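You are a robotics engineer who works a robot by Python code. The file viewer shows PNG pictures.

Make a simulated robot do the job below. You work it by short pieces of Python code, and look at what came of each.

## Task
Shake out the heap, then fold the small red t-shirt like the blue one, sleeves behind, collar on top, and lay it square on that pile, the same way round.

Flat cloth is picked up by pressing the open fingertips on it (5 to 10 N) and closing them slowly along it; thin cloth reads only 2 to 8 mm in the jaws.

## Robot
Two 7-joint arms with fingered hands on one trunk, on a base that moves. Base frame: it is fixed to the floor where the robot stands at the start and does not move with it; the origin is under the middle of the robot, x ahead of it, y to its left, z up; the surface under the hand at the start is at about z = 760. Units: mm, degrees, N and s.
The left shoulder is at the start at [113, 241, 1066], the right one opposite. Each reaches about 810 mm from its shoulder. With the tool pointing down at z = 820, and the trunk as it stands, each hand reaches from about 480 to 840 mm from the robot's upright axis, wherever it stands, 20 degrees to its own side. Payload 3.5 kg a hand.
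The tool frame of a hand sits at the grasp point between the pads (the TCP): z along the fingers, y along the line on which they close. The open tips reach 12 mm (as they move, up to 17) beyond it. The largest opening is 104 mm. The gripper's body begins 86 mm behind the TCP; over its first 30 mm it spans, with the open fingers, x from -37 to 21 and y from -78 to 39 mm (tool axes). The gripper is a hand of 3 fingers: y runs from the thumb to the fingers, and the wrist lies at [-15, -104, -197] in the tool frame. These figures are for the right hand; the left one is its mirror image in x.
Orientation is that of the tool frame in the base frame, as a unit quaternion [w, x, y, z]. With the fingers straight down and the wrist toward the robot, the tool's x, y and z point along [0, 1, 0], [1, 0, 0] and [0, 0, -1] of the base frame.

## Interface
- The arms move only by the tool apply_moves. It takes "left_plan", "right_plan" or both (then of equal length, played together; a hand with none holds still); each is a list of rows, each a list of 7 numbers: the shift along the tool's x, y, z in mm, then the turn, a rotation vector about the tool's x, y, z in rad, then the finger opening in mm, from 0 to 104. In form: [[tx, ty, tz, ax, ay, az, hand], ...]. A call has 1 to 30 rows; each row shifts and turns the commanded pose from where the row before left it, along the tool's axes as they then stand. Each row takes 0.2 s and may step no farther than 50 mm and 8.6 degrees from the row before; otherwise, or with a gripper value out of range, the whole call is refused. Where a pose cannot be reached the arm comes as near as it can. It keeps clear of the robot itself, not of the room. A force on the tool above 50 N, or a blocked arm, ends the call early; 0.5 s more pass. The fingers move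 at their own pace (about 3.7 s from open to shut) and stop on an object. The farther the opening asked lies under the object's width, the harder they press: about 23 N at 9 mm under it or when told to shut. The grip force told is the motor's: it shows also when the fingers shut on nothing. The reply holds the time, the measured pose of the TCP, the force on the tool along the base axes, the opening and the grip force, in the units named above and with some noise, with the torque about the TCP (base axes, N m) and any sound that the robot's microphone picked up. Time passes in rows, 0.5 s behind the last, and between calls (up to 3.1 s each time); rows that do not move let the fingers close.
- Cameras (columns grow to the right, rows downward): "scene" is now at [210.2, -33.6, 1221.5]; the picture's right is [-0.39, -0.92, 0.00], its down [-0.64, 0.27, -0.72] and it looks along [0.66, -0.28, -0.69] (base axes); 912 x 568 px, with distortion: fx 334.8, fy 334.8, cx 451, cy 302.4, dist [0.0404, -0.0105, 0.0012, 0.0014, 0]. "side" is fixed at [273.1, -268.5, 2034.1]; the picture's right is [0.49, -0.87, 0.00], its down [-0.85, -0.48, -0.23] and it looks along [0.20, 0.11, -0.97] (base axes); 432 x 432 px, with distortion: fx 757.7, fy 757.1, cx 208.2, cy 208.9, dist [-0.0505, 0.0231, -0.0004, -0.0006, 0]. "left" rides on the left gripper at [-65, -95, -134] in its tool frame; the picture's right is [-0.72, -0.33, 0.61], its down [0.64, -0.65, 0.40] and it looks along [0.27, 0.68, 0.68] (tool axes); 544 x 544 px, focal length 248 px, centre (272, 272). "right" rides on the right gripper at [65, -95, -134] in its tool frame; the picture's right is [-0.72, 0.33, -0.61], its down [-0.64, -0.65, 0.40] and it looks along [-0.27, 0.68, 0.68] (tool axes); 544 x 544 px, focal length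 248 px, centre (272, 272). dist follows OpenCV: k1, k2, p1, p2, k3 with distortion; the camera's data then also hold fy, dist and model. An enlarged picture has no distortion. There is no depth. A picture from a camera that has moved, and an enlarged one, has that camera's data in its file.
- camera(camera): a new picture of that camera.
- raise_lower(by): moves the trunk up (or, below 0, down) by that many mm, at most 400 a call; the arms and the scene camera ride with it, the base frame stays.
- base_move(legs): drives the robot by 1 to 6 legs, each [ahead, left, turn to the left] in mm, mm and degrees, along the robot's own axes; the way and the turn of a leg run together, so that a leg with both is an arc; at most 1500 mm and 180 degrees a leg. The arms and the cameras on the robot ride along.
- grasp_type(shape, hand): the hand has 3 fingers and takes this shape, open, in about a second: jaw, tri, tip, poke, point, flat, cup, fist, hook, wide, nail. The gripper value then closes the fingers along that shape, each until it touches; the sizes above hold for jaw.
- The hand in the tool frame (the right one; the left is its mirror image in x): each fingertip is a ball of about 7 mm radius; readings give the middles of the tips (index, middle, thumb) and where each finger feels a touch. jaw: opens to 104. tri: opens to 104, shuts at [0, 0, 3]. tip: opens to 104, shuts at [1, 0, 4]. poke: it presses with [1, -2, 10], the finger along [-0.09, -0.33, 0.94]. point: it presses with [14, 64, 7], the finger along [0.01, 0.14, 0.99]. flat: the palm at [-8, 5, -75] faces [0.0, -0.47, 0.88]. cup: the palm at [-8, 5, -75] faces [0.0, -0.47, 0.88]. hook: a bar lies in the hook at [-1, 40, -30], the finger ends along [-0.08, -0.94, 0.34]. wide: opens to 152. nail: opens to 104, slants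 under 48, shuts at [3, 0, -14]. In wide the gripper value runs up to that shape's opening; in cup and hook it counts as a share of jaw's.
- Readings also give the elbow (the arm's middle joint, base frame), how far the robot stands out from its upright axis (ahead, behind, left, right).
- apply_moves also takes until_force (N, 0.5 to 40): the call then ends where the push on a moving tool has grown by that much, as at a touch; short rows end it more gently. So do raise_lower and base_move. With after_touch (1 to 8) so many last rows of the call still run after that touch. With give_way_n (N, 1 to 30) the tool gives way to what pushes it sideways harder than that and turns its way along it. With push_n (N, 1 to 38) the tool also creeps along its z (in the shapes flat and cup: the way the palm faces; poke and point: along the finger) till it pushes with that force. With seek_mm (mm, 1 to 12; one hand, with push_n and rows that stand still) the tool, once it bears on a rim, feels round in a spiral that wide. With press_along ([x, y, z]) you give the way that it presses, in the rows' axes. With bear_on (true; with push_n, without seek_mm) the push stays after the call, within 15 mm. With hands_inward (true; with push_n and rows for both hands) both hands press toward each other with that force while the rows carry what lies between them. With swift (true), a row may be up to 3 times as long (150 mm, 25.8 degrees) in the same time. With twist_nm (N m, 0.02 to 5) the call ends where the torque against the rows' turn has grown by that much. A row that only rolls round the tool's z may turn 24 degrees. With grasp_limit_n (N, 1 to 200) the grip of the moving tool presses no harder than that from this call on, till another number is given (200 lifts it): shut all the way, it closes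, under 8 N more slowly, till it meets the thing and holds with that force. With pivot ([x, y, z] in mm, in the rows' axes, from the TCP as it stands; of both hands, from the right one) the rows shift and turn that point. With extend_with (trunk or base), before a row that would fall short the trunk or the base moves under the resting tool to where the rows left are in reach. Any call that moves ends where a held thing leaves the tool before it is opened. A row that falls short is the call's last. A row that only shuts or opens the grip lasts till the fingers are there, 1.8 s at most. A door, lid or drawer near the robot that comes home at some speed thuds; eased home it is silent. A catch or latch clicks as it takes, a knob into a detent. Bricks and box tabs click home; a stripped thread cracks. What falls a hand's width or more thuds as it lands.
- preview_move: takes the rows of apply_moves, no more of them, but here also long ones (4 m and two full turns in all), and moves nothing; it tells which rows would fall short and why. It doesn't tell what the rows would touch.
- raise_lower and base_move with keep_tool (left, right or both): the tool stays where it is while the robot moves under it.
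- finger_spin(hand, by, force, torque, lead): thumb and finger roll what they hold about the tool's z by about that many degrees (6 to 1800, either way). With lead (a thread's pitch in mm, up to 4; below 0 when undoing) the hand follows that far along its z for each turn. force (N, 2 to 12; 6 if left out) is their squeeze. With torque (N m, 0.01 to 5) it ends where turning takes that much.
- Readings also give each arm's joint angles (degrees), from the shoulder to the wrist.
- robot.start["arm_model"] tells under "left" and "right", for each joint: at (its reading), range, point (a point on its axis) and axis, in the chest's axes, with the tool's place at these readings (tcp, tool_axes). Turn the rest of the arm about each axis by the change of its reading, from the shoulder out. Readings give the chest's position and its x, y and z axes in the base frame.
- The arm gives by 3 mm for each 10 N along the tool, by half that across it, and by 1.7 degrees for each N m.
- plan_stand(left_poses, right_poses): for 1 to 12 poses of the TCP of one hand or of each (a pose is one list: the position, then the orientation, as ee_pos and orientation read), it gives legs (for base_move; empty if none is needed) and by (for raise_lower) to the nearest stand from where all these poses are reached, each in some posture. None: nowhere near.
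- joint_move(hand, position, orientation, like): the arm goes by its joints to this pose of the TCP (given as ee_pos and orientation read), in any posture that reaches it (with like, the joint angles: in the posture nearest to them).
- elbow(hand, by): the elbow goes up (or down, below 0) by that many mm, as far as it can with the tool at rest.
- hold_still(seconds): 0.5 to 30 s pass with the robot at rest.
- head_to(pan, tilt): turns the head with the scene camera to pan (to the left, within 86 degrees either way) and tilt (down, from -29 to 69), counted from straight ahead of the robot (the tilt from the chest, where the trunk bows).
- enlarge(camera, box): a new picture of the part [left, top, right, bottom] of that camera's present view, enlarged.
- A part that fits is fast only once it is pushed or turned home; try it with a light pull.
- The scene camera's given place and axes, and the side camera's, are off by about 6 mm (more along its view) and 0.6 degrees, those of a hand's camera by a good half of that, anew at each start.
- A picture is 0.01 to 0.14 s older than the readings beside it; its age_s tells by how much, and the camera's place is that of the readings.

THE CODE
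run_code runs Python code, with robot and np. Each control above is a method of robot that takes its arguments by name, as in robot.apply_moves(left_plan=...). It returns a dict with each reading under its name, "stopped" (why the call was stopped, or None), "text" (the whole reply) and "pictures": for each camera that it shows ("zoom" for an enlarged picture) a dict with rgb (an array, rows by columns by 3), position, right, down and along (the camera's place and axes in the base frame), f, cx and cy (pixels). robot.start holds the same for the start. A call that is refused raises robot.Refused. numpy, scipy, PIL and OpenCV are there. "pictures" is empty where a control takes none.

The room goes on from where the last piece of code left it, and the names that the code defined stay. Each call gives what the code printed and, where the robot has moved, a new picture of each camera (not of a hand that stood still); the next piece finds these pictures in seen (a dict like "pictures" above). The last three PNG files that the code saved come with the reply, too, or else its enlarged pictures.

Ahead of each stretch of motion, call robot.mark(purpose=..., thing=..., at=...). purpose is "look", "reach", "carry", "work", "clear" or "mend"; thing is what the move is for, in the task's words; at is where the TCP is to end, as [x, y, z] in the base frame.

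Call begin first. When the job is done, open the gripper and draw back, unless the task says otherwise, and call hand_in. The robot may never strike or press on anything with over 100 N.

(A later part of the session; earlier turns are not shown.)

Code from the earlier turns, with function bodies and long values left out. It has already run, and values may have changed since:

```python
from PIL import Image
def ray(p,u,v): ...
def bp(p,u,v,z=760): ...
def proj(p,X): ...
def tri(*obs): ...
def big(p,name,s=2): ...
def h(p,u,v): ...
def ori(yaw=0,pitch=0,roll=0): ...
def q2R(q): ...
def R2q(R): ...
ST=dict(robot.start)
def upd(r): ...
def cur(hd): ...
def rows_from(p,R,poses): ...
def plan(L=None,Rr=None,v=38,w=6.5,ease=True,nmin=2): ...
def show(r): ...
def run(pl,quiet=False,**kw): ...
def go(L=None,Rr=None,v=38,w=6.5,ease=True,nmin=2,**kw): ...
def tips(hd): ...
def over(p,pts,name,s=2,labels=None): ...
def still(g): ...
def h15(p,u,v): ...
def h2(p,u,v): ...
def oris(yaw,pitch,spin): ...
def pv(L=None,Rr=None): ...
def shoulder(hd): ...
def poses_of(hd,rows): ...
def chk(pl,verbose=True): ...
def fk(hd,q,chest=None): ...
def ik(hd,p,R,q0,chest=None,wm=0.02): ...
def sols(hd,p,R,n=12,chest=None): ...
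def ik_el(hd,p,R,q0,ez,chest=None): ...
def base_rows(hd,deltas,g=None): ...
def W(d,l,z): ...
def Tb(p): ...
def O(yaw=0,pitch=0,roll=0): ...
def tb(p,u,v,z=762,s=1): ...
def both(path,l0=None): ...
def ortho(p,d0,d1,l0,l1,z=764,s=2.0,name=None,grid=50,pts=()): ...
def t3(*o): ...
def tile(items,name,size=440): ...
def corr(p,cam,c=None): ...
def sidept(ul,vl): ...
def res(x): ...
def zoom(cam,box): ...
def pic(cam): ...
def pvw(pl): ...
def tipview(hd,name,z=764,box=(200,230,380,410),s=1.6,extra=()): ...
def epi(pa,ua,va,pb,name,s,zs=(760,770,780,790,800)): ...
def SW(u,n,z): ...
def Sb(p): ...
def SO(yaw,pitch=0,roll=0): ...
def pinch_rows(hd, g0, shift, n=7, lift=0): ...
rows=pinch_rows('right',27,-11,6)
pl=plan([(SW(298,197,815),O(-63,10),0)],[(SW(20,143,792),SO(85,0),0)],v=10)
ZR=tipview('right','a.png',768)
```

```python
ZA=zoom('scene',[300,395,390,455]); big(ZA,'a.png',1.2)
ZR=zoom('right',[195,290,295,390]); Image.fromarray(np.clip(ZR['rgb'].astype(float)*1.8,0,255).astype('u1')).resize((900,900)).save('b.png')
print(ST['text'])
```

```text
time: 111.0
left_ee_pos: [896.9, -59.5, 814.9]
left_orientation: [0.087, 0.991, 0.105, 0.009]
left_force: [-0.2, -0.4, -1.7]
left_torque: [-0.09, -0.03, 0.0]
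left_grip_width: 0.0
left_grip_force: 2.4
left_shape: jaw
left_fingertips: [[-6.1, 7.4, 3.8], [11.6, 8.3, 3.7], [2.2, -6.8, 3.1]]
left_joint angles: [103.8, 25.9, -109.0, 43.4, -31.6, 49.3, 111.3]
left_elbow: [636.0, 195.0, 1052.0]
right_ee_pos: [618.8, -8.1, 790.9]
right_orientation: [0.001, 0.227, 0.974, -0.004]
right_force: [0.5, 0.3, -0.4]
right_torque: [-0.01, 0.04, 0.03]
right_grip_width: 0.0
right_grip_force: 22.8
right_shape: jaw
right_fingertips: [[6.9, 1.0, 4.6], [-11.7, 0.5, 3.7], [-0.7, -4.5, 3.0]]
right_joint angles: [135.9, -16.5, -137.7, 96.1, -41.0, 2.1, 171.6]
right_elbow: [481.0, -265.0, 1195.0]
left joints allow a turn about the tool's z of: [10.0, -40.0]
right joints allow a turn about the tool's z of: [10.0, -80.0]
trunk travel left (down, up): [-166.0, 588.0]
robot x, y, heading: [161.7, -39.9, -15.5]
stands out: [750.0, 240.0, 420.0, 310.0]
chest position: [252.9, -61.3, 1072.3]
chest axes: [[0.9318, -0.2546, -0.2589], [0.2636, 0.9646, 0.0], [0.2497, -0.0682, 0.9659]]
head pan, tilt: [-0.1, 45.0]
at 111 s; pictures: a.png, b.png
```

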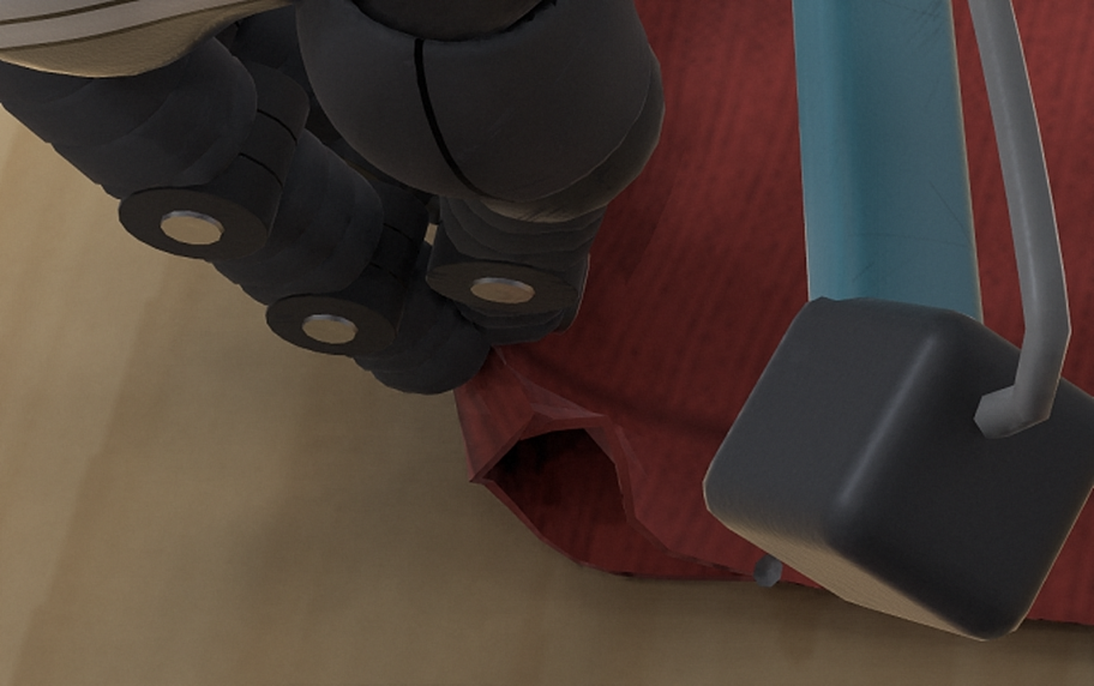

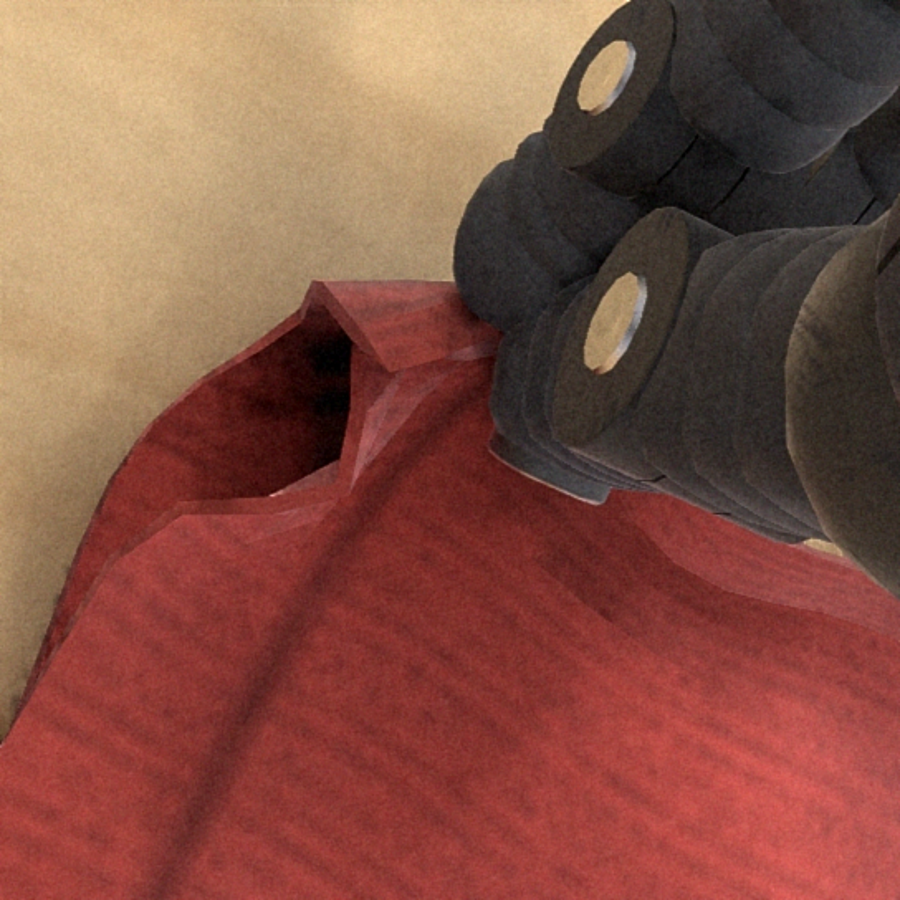

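```python
Lw=[(SW(297,168,846),O(-63,10),0),(SW(295,88,866),O(-62,10),0),(SW(294,12,838),O(-60,10),0),(SW(294,-16,795),O(-58,10),0)]
Rw=[(SW(20,126,804),SO(85,4),0),(SW(20,86,817),SO(84,10),0),(SW(20,48,805),SO(83,16),0),(SW(20,30,786),SO(82,20),0)]
pl=plan(Lw,Rw,v=17,w=3); assert pvw(pl)
r=run(pl)
ZS=zoom('side',[130,0,432,302]); ortho(ZS,500,990,-280,280,s=2,name='a.png')
ZA=zoom('scene',[305,255,605,495]); big(ZA,'b.png',1.4)
```

```text
18 rows ['every row is in reach']
t 115.4 stopped=None
 left p=[815.0, -257.8, 795.4] F=[-1.2, 0.0, 0.0] w=0.0 gf=2.9 J=[109, 4, -122, 52, -38, 25, 143] el=[628.0, 84.0, 1068.0]
 right p=[576.3, -112.5, 785.8] F=[0.3, -0.3, 0.4] w=0.0 gf=23.0 J=[122, 22, -137, 123, -30, -21, 124] el=[457.0, -462.0, 1126.0]
   ["left joints allow a turn about the tool's z of: [20.0, -10.0]", "right joints allow a turn about the tool's z of: [140.0, -300.0]"]
at 115 s; pictures: scene, right, left, side, a.png, b.png
```

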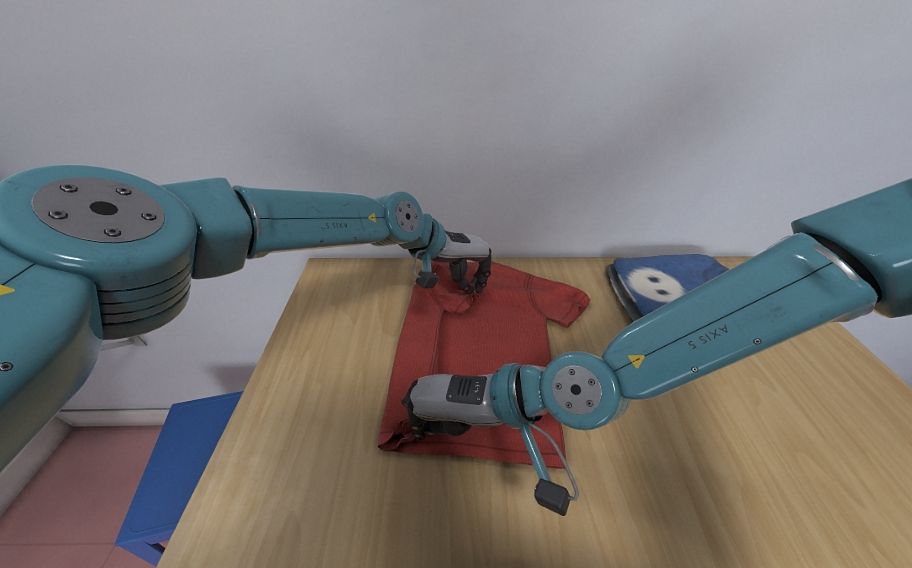

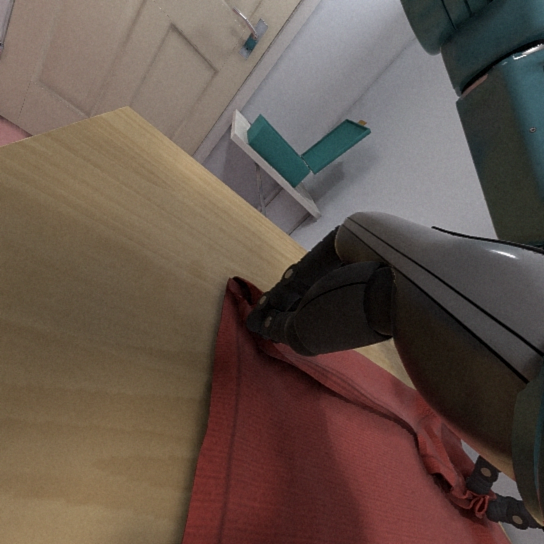

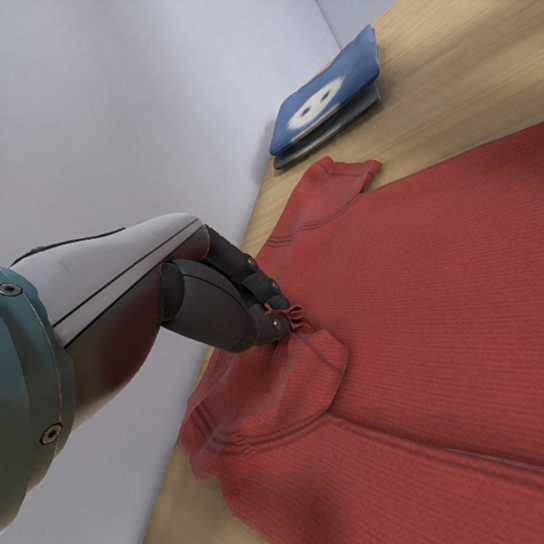

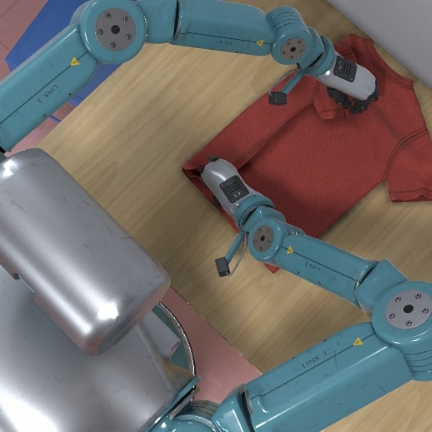

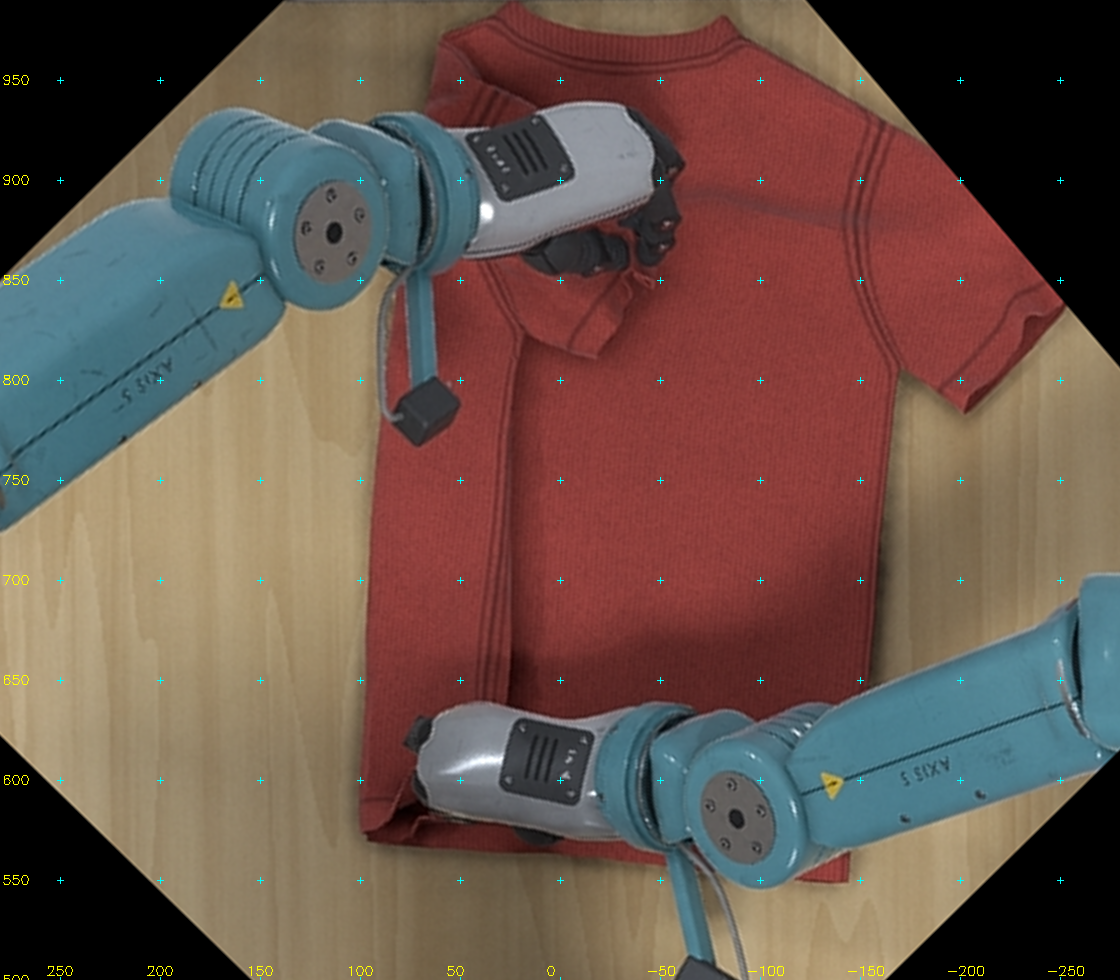

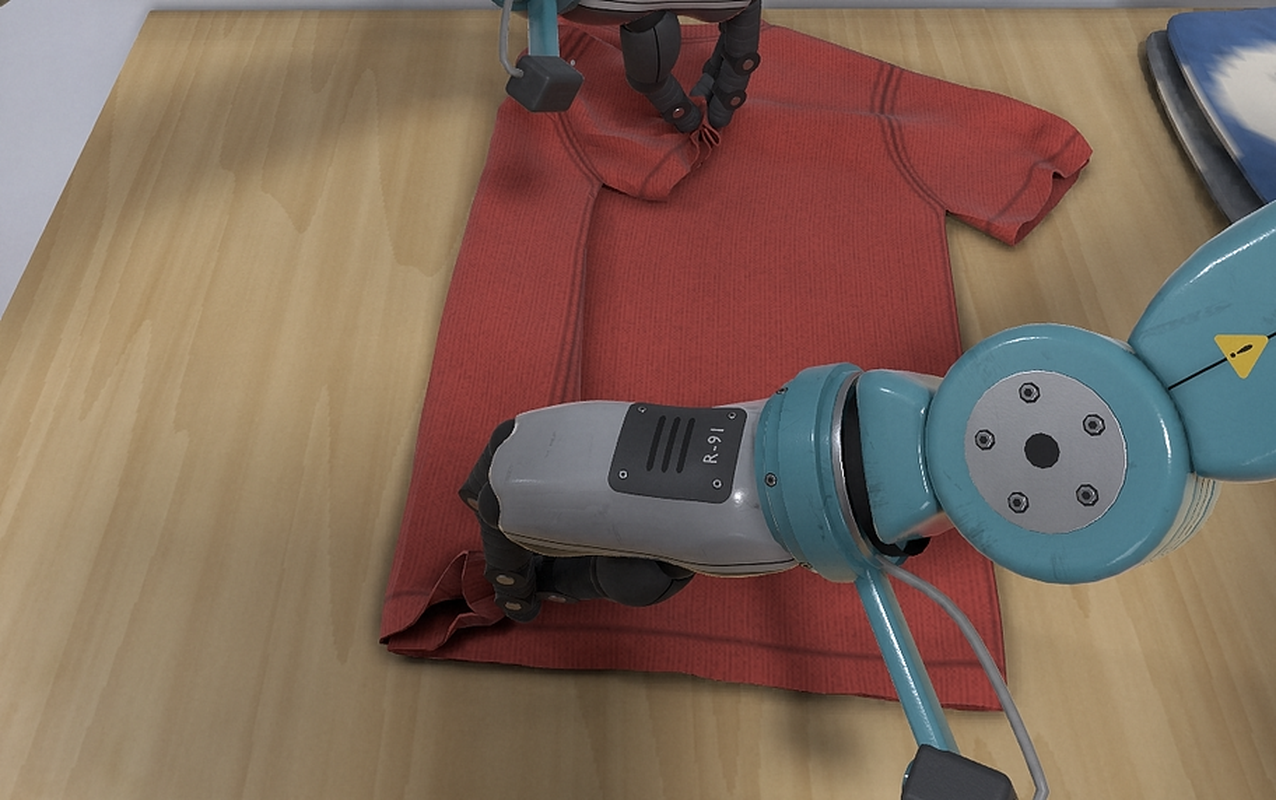

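```python
pl=plan([(SW(292,-31,786),O(-58,10),0)],[(SW(18,27,783),SO(82,20),0)],v=8); assert pvw(pl)
r=run(pl,quiet=True)
robot.mark(purpose='clear',thing='red t-shirt: let go of the left side',at=SW(160,0,860).tolist())
r=run({'left':[still(14),still(22),still(24)],'right':[still(14),still(22),still(24)]},quiet=True,grasp_limit_n=200)
pl=plan([(SW(290,-38,815),O(-58,10),26),(SW(220,-10,880),O(-66,8),27)],[(SW(16,20,812),SO(82,18),26),(SW(70,-130,880),SO(76,12),30)],v=26); assert pvw(pl)
r=run(pl)
ZA=zoom('scene',[345,255,605,495]); big(ZA,'b.png',1.4)
ZL=pic('left'); ZR=pic('right')
```

```text
5 rows ['every row is in reach']
10 rows ['every row is in reach']
t 123.3 stopped=None
 left p=[749.6, -223.5, 879.4] F=[-0.6, -0.9, 0.7] w=26.4 gf=0.1 J=[126, 14, -126, 79, -38, 24, 149] el=[622.0, 140.0, 1159.0]
 right p=[564.4, -280.5, 880.3] F=[0.3, 0.5, 0.0] w=28.2 gf=0.0 J=[107, 66, -96, 129, 96, -38, -11] el=[284.0, -592.0, 1069.0]
   ["left joints allow a turn about the tool's z of: [50.0, -20.0]", "right joints allow a turn about the tool's z of: [40.0, -190.0]"]
at 123 s; pictures: scene, right, left, side, b.png
```

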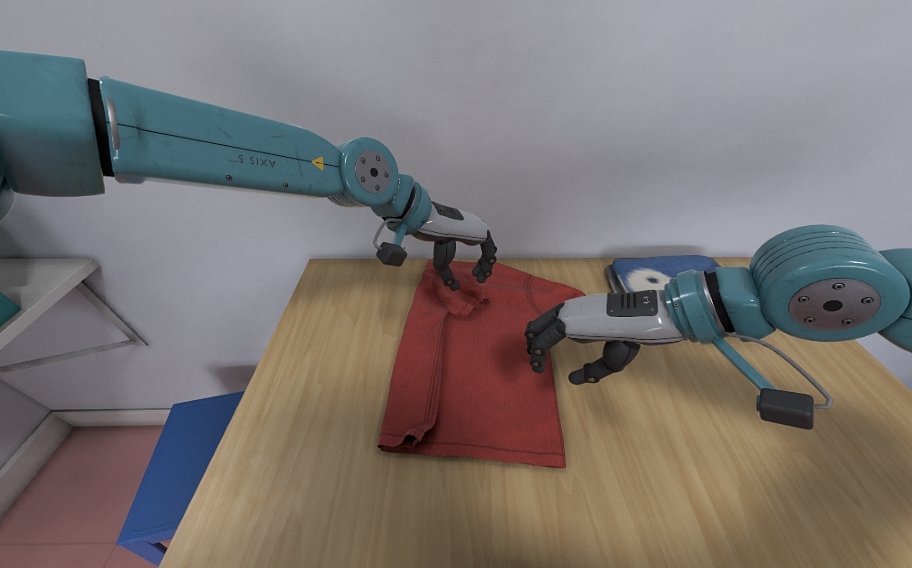

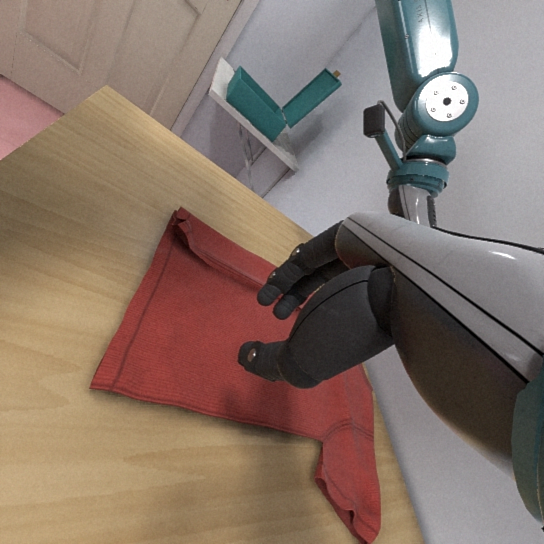

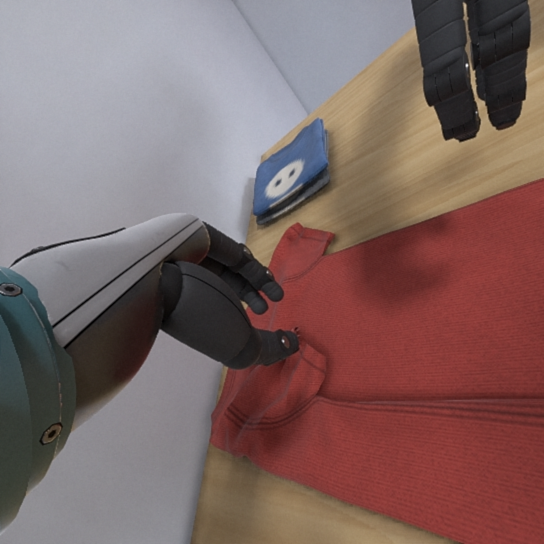

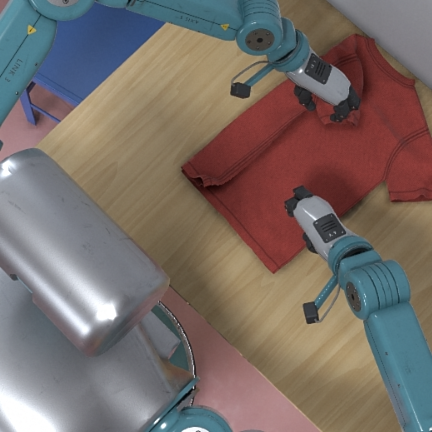

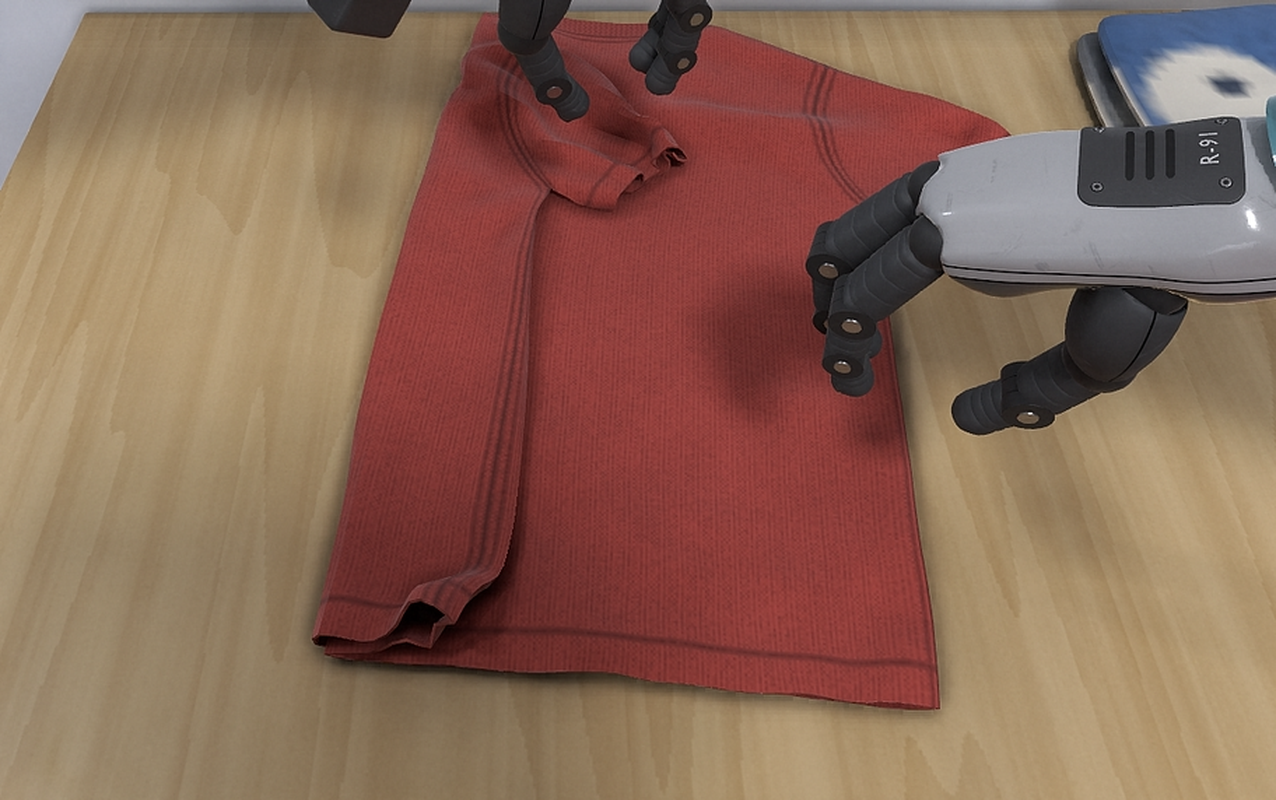

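```python
S_=pic('scene')
Z=zoom('right',[290,424,410,544]); big(Z,'c.png',1.5)
for uv in [(318,478),(352,512),(368,540),(322,440)]: print(Sb(bp(ZR,*uv,766)))
print('hem corner',Sb(bp(ZR,90,388,762)))
Lw=[(SW(195,-5,885),O(-72,6),30),(SW(75,-75,865),SO(-78,0),30),(SW(18,-152,800),SO(-84,-2),30)]
Rw=[(SW(160,-215,880),SO(78,10),32),(SW(265,-218,845),SO(78,6),32),(SW(285,-212,805),SO(78,2),32)]
pl=plan(Lw,Rw,v=32); assert pvw(pl)
robot.mark(purpose='reach',thing='red t-shirt, right cuff and right hem corner',at=SW(285,-212,775).tolist())
r=run(pl)
ZL=tipview('left','a.png',768); ZR=tipview('right','b.png',768)
```

```text
[ 249.1 -191.5  766. ]
[ 301.6 -216.8  766. ]
[ 322.7 -238.3  766. ]
[ 263.8 -154.4  766. ]
hem corner [   4.7 -158.4  762. ]
14 rows ['every row is in reach']
t 126.8 stopped=None
 left p=[507.5, -282.0, 801.0] F=[0.2, -1.6, 1.1] w=29.1 gf=0.1 J=[132, -10, -129, 99, -57, 12, 174] el=[575.0, 21.0, 1182.0]
 right p=[734.1, -436.6, 804.9] F=[0.3, 0.1, -0.3] w=31.0 gf=0.0 J=[98, 38, -91, 57, 123, -62, -64] el=[409.0, -524.0, 1036.0]
   ["left joints allow a turn about the tool's z of: [80.0, -10.0]", "right joints allow a turn about the tool's z of: [40.0, -20.0]"]
at 127 s; pictures: scene, right, left, side, c.png, a.png, b.png
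```

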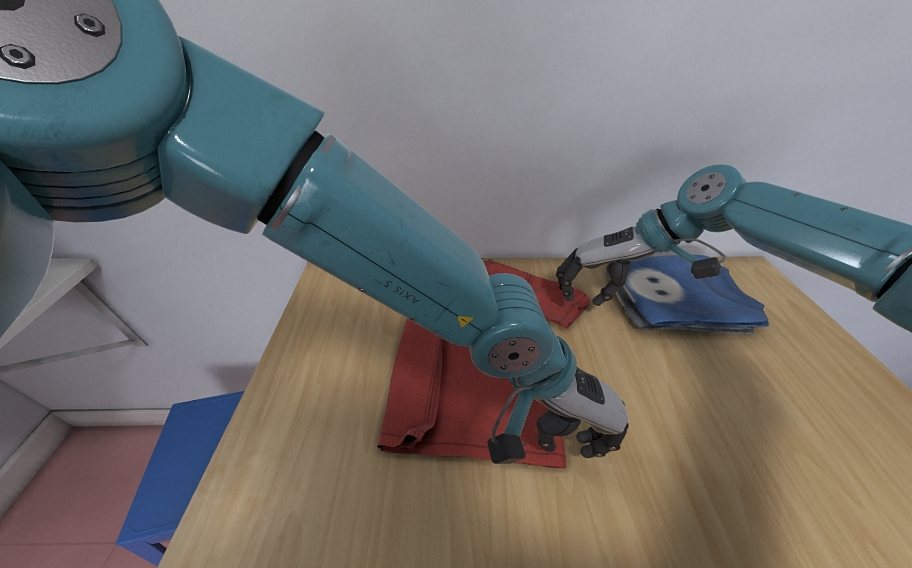

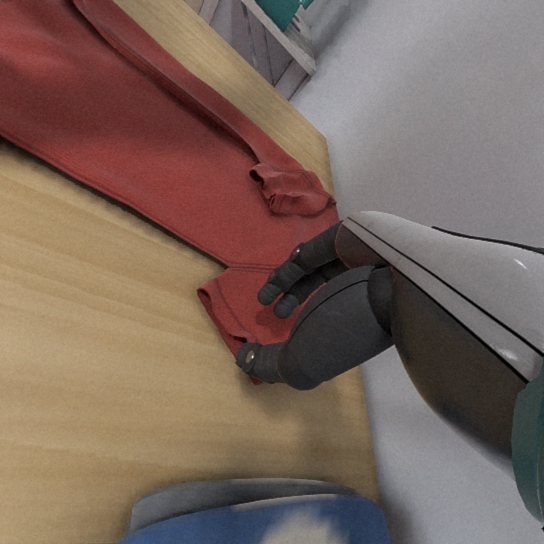

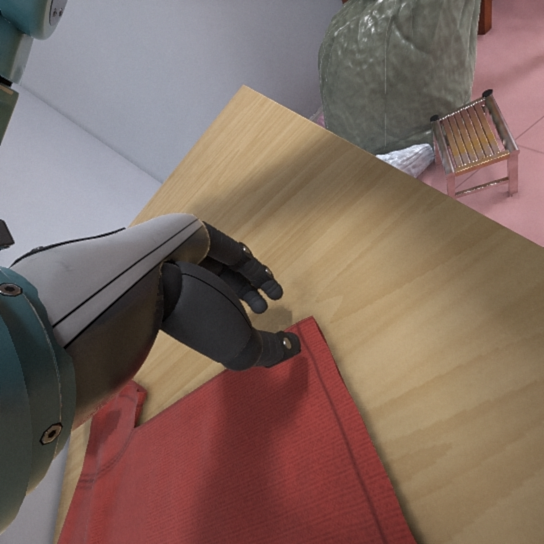

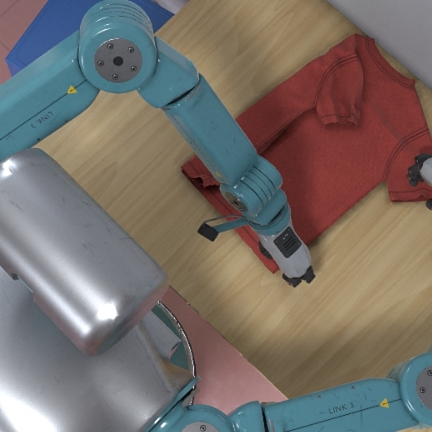

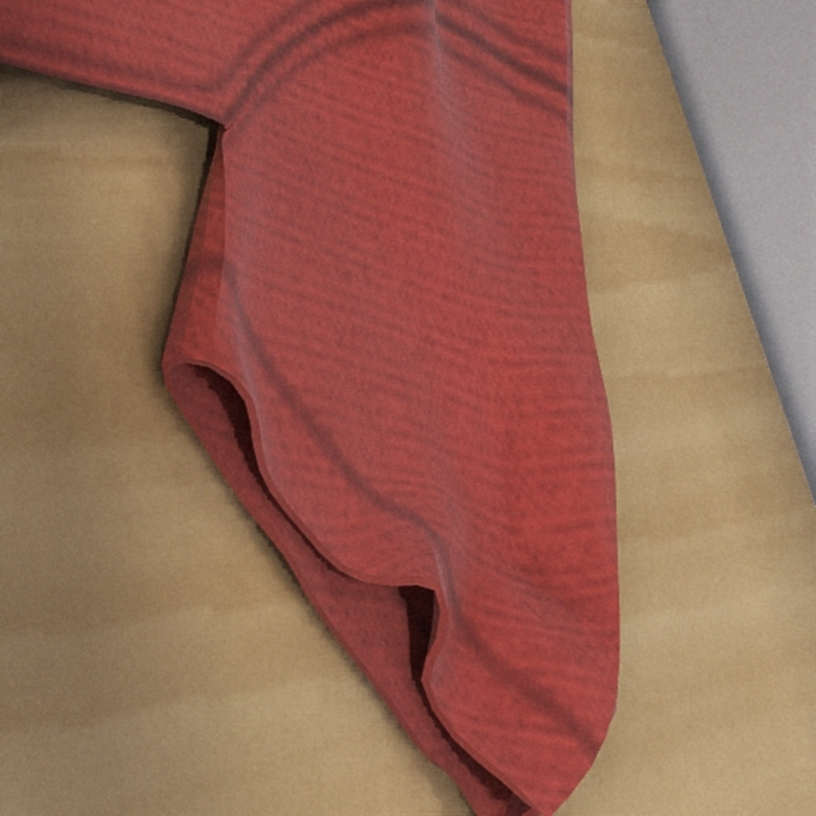

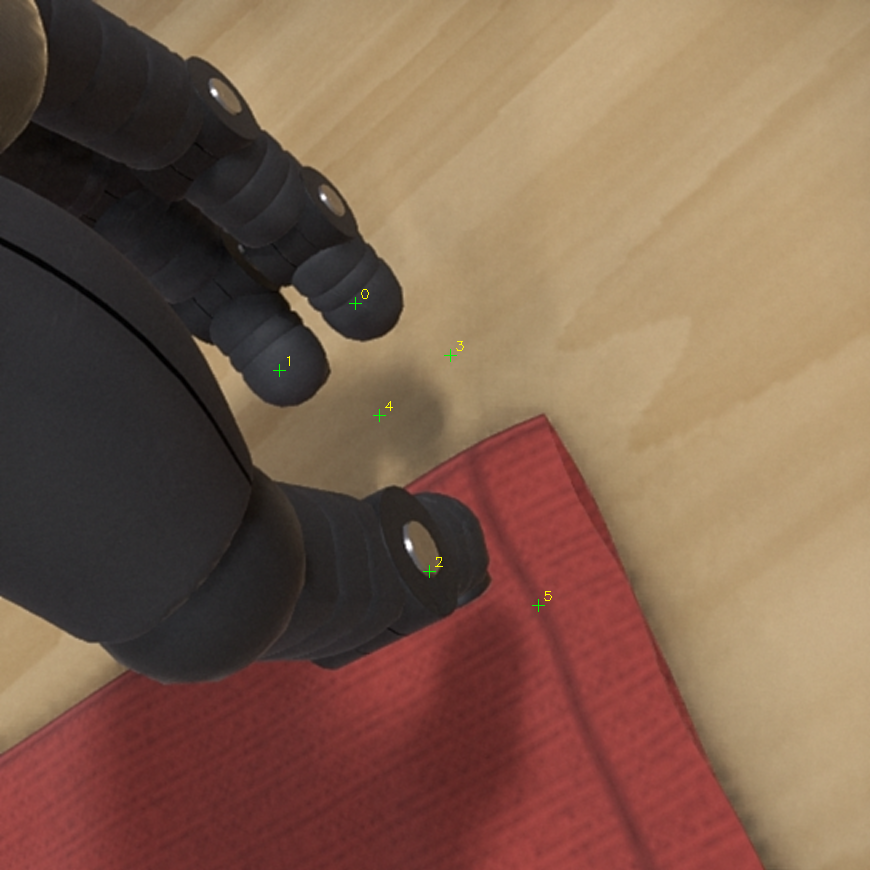

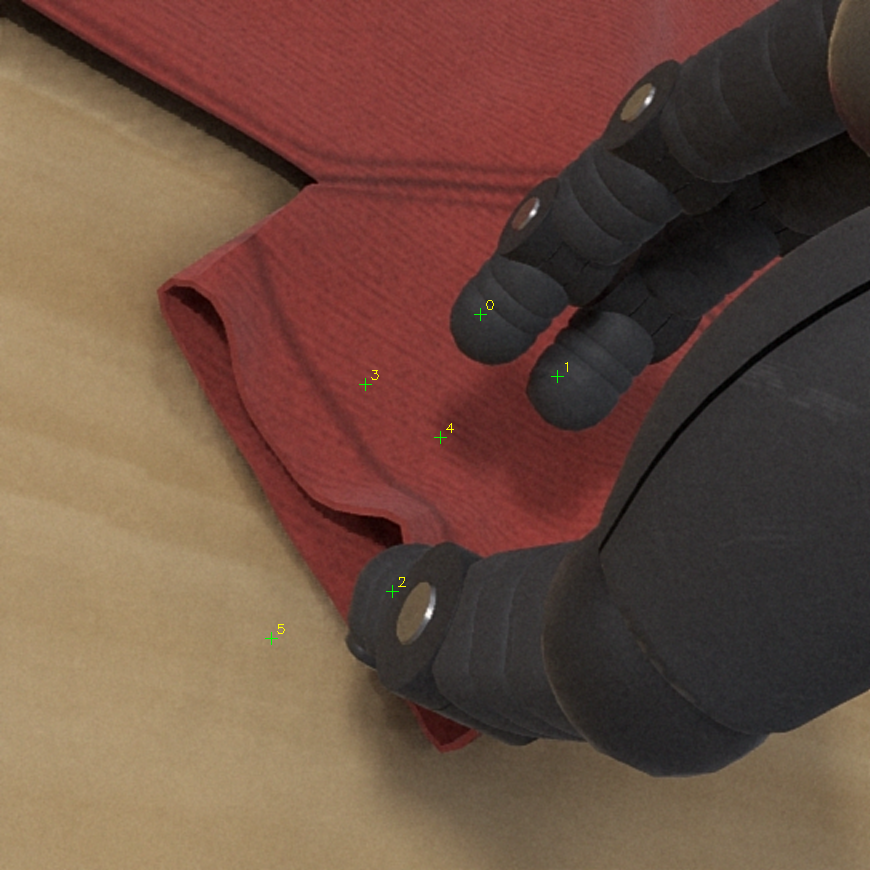

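```python
pl=plan([(SW(19,-152,780),SO(-83,-1),30)],[(SW(294,-214,781),SO(76,3),32)],v=10); assert pvw(pl); run(pl,quiet=True)
r=go([(SW(19,-152,772),SO(-83,-1),30)],[(SW(294,-214,773),SO(76,3),32)],v=2.5,ease=False,until_force=3)
rl=[still(30)]*2+pinch_rows('left',30,-7,7); rr=[still(32)]*2+pinch_rows('right',32,5,7)
r=run({'left':rl,'right':rr},push_n=4)
print(Sb(tips('left')),Sb(tips('right')))
ZL=tipview('left','a.png',768); ZR=tipview('right','b.png',768)
```

```text
5 rows ['every row is in reach']
t 129.7 stopped=stopped in row 4 (left hand): the force on the tool changed by as much as was asked; the commanded pose now lies on the row's line, as far along as the tool got
 left p=[509.6, -282.0, 772.8] F=[-0.8, -1.9, 1.0] w=29.8 gf=0.0 J=[130, -14, -134, 98, -56, 5, 173] el=[571.0, 7.0, 1172.0]
 right p=[742.0, -440.9, 773.6] F=[0.4, 0.2, 0.2] w=31.0 gf=0.0 J=[94, 36, -89, 52, 123, -60, -67] el=[414.0, -515.0, 1016.0]
   ["left joints allow a turn about the tool's z of: [80.0, -10.0]", "right joints allow a turn about the tool's z of: [30.0, -20.0]", "stopped in row 4 (left hand): the force on the tool changed by as much as was asked; the commanded pose now lies on the row's line, as far along as the tool got"]
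t 135.8 stopped=None
 left p=[510.7, -275.2, 771.8] F=[-1.5, 0.5, 5.6] w=1.6 gf=23.0 J=[131, -13, -135, 99, -56, 4, 173] el=[573.0, 11.0, 1173.0]
 right p=[745.4, -436.7, 771.1] F=[1.4, -0.2, 4.6] w=4.0 gf=23.1 J=[93, 35, -88, 51, 123, -59, -68] el=[416.0, -512.0, 1013.0]
   ["left joints allow a turn about the tool's z of: [80.0, -10.0]", "right joints allow a turn about the tool's z of: [30.0, -10.0]"]
[[   8.9 -154.   767.4]
 [  29.2 -148.   769.7]
 [  15.6 -142.5  770.5]] [[ 288.  -198.7  768.7]
 [ 307.6 -207.1  770.2]
 [ 293.4 -213.5  768.9]]
at 137 s; pictures: scene, right, left, side, a.png, b.png
```

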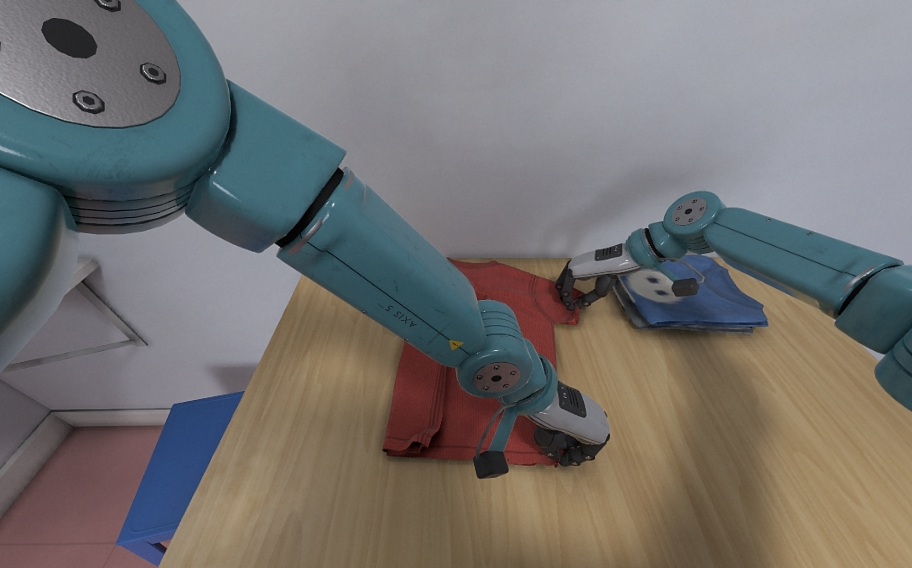

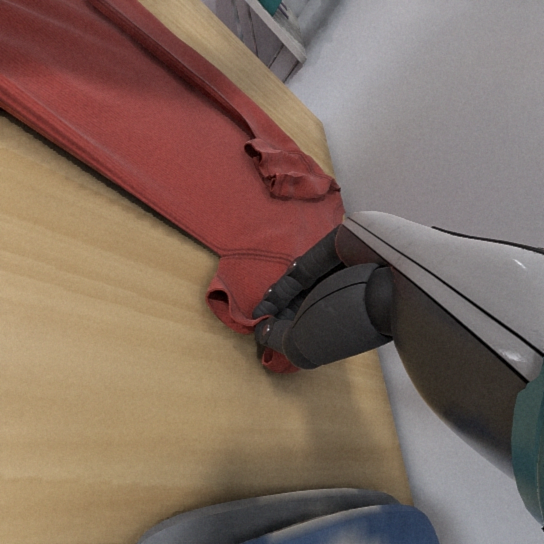

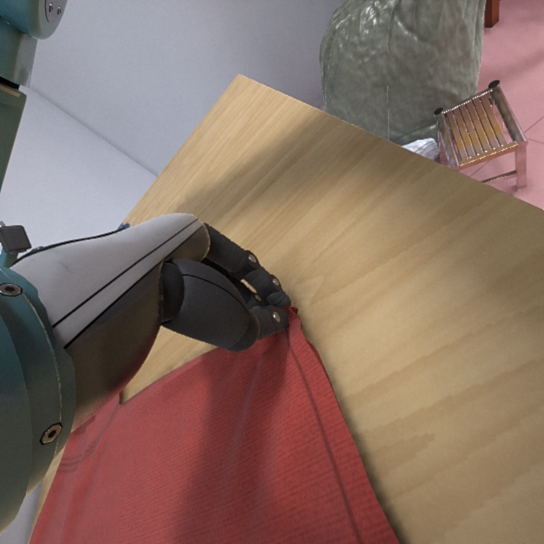

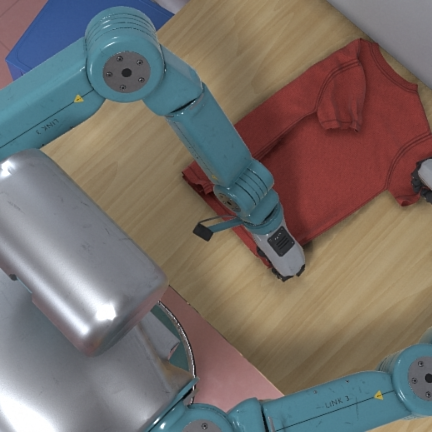

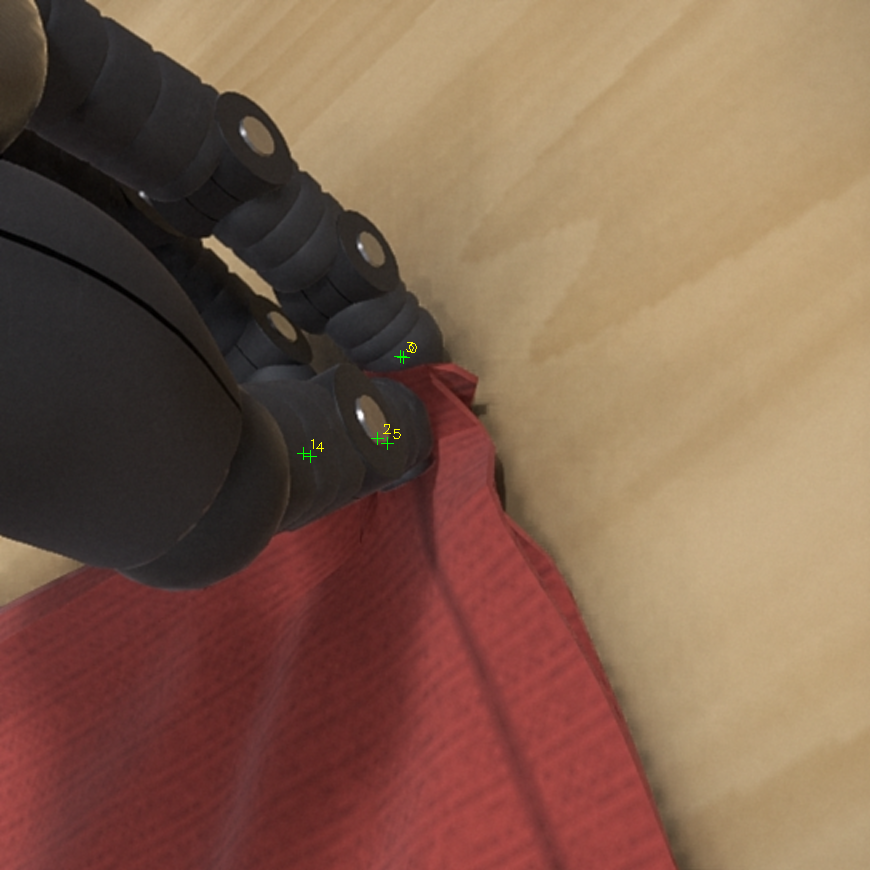

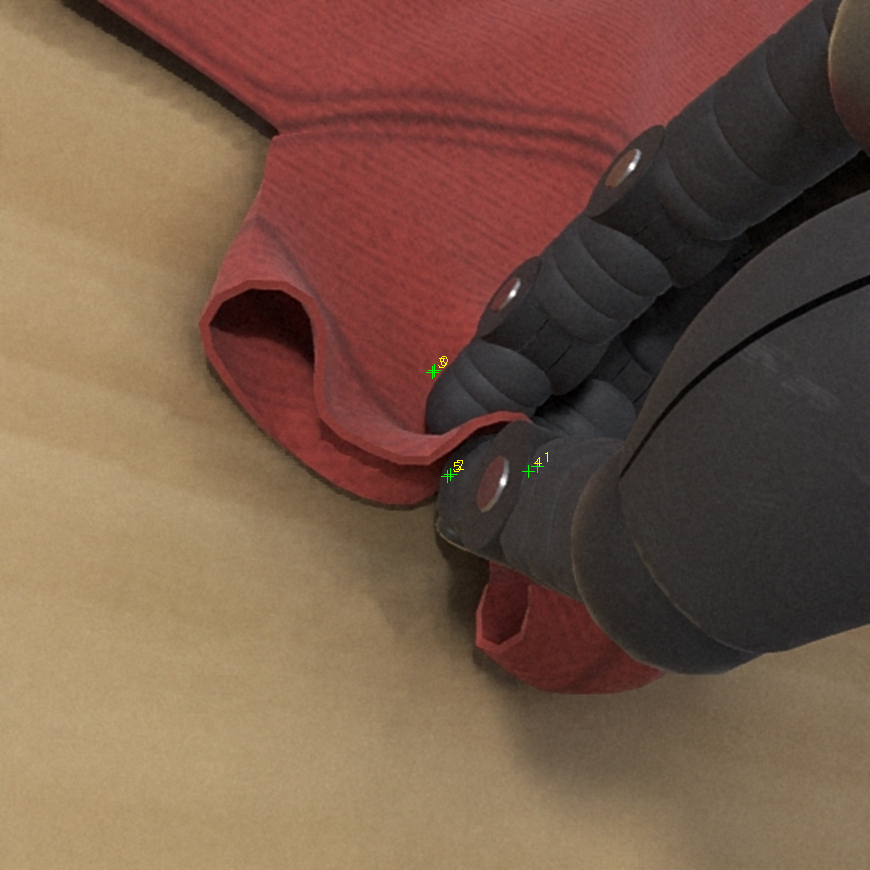

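```python
ZS=zoom('side',[160,15,432,287]); ortho(ZS,520,1000,-260,160,s=2.2,name='a.png'); print(Sb(cur('left')[0]),Sb(cur('right')[0]))
```

```text
[  17.8 -145.1  771.8] [ 295.5 -208.8  771.1]
at 137 s; pictures: a.png
```

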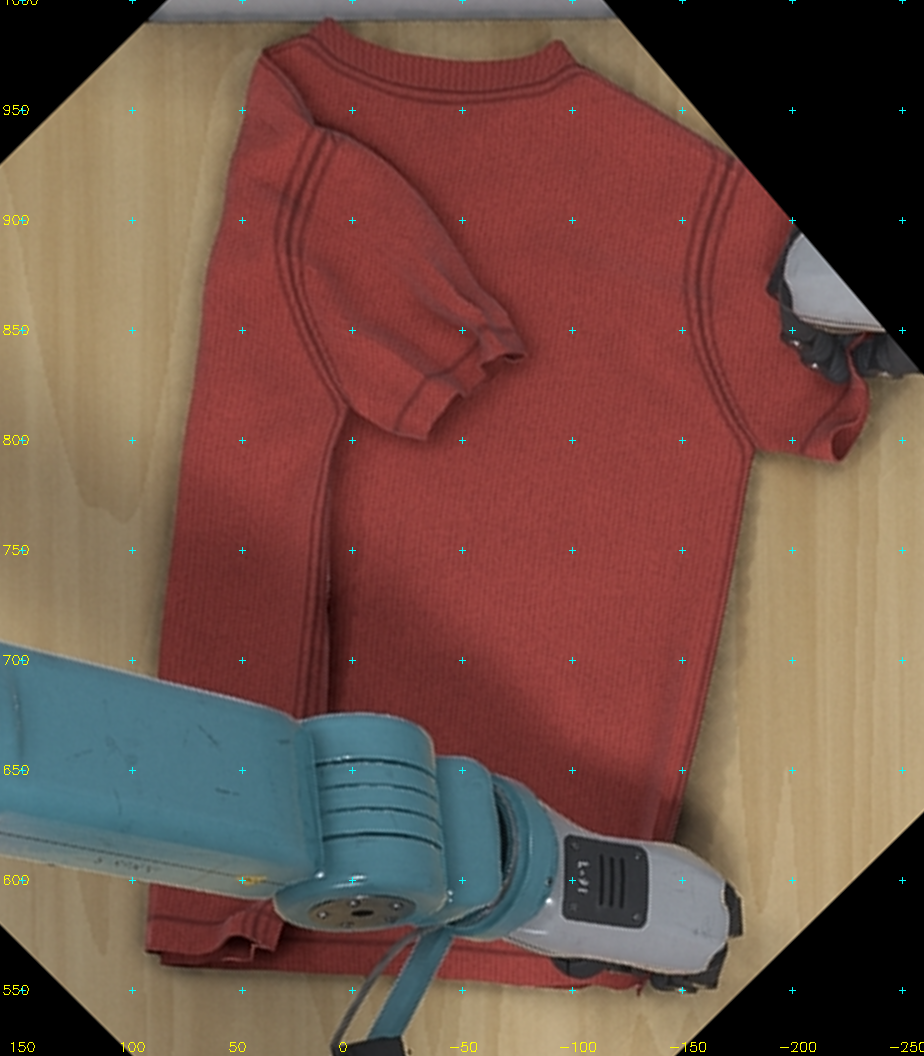

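```python
robot.mark(purpose='work',thing='red t-shirt: fold the right side and sleeve onto its back',at=SW(160,-10,790).tolist())
Lw=[(SW(18,-141,790),SO(-83,1),0),(SW(18,-127,805),SO(-82,4),0),(SW(18,-93,815),SO(-81,10),0),(SW(18,-60,803),SO(-80,16),0),(SW(18,-44,785),SO(-80,20),0)]
Rw=[(SW(295,-200,808),SO(76,4),0),(SW(295,-170,843),SO(74,6),0),(SW(295,-93,866),SO(72,8),0),(SW(295,-15,842),SO(70,8),0),(SW(295,16,798),SO(68,8),0)]
pl=plan(Lw,Rw,v=17,w=3); assert pvw(pl)
r=run(pl)
ZS=zoom('side',[160,15,432,287]); ortho(ZS,520,1000,-260,160,s=2.2,name='a.png')
ZA=zoom('scene',[345,255,605,495]); big(ZA,'b.png',1.4)
```

```text
20 rows ['every row is in reach']
t 140.9 stopped=None
 left p=[548.2, -181.0, 783.1] F=[-0.6, -1.0, -0.2] w=1.2 gf=22.9 J=[116, 24, -132, 118, -50, -7, 135] el=[633.0, 194.0, 1108.0]
 right p=[826.9, -226.9, 795.1] F=[0.0, -0.3, -0.5] w=2.2 gf=23.0 J=[96, 12, -93, 50, 113, -41, -38] el=[484.0, -411.0, 1023.0]
   ["left joints allow a turn about the tool's z of: [290.0, -150.0]", "right joints allow a turn about the tool's z of: [10.0, -20.0]"]
at 142 s; pictures: scene, right, left, side, a.png, b.png
```

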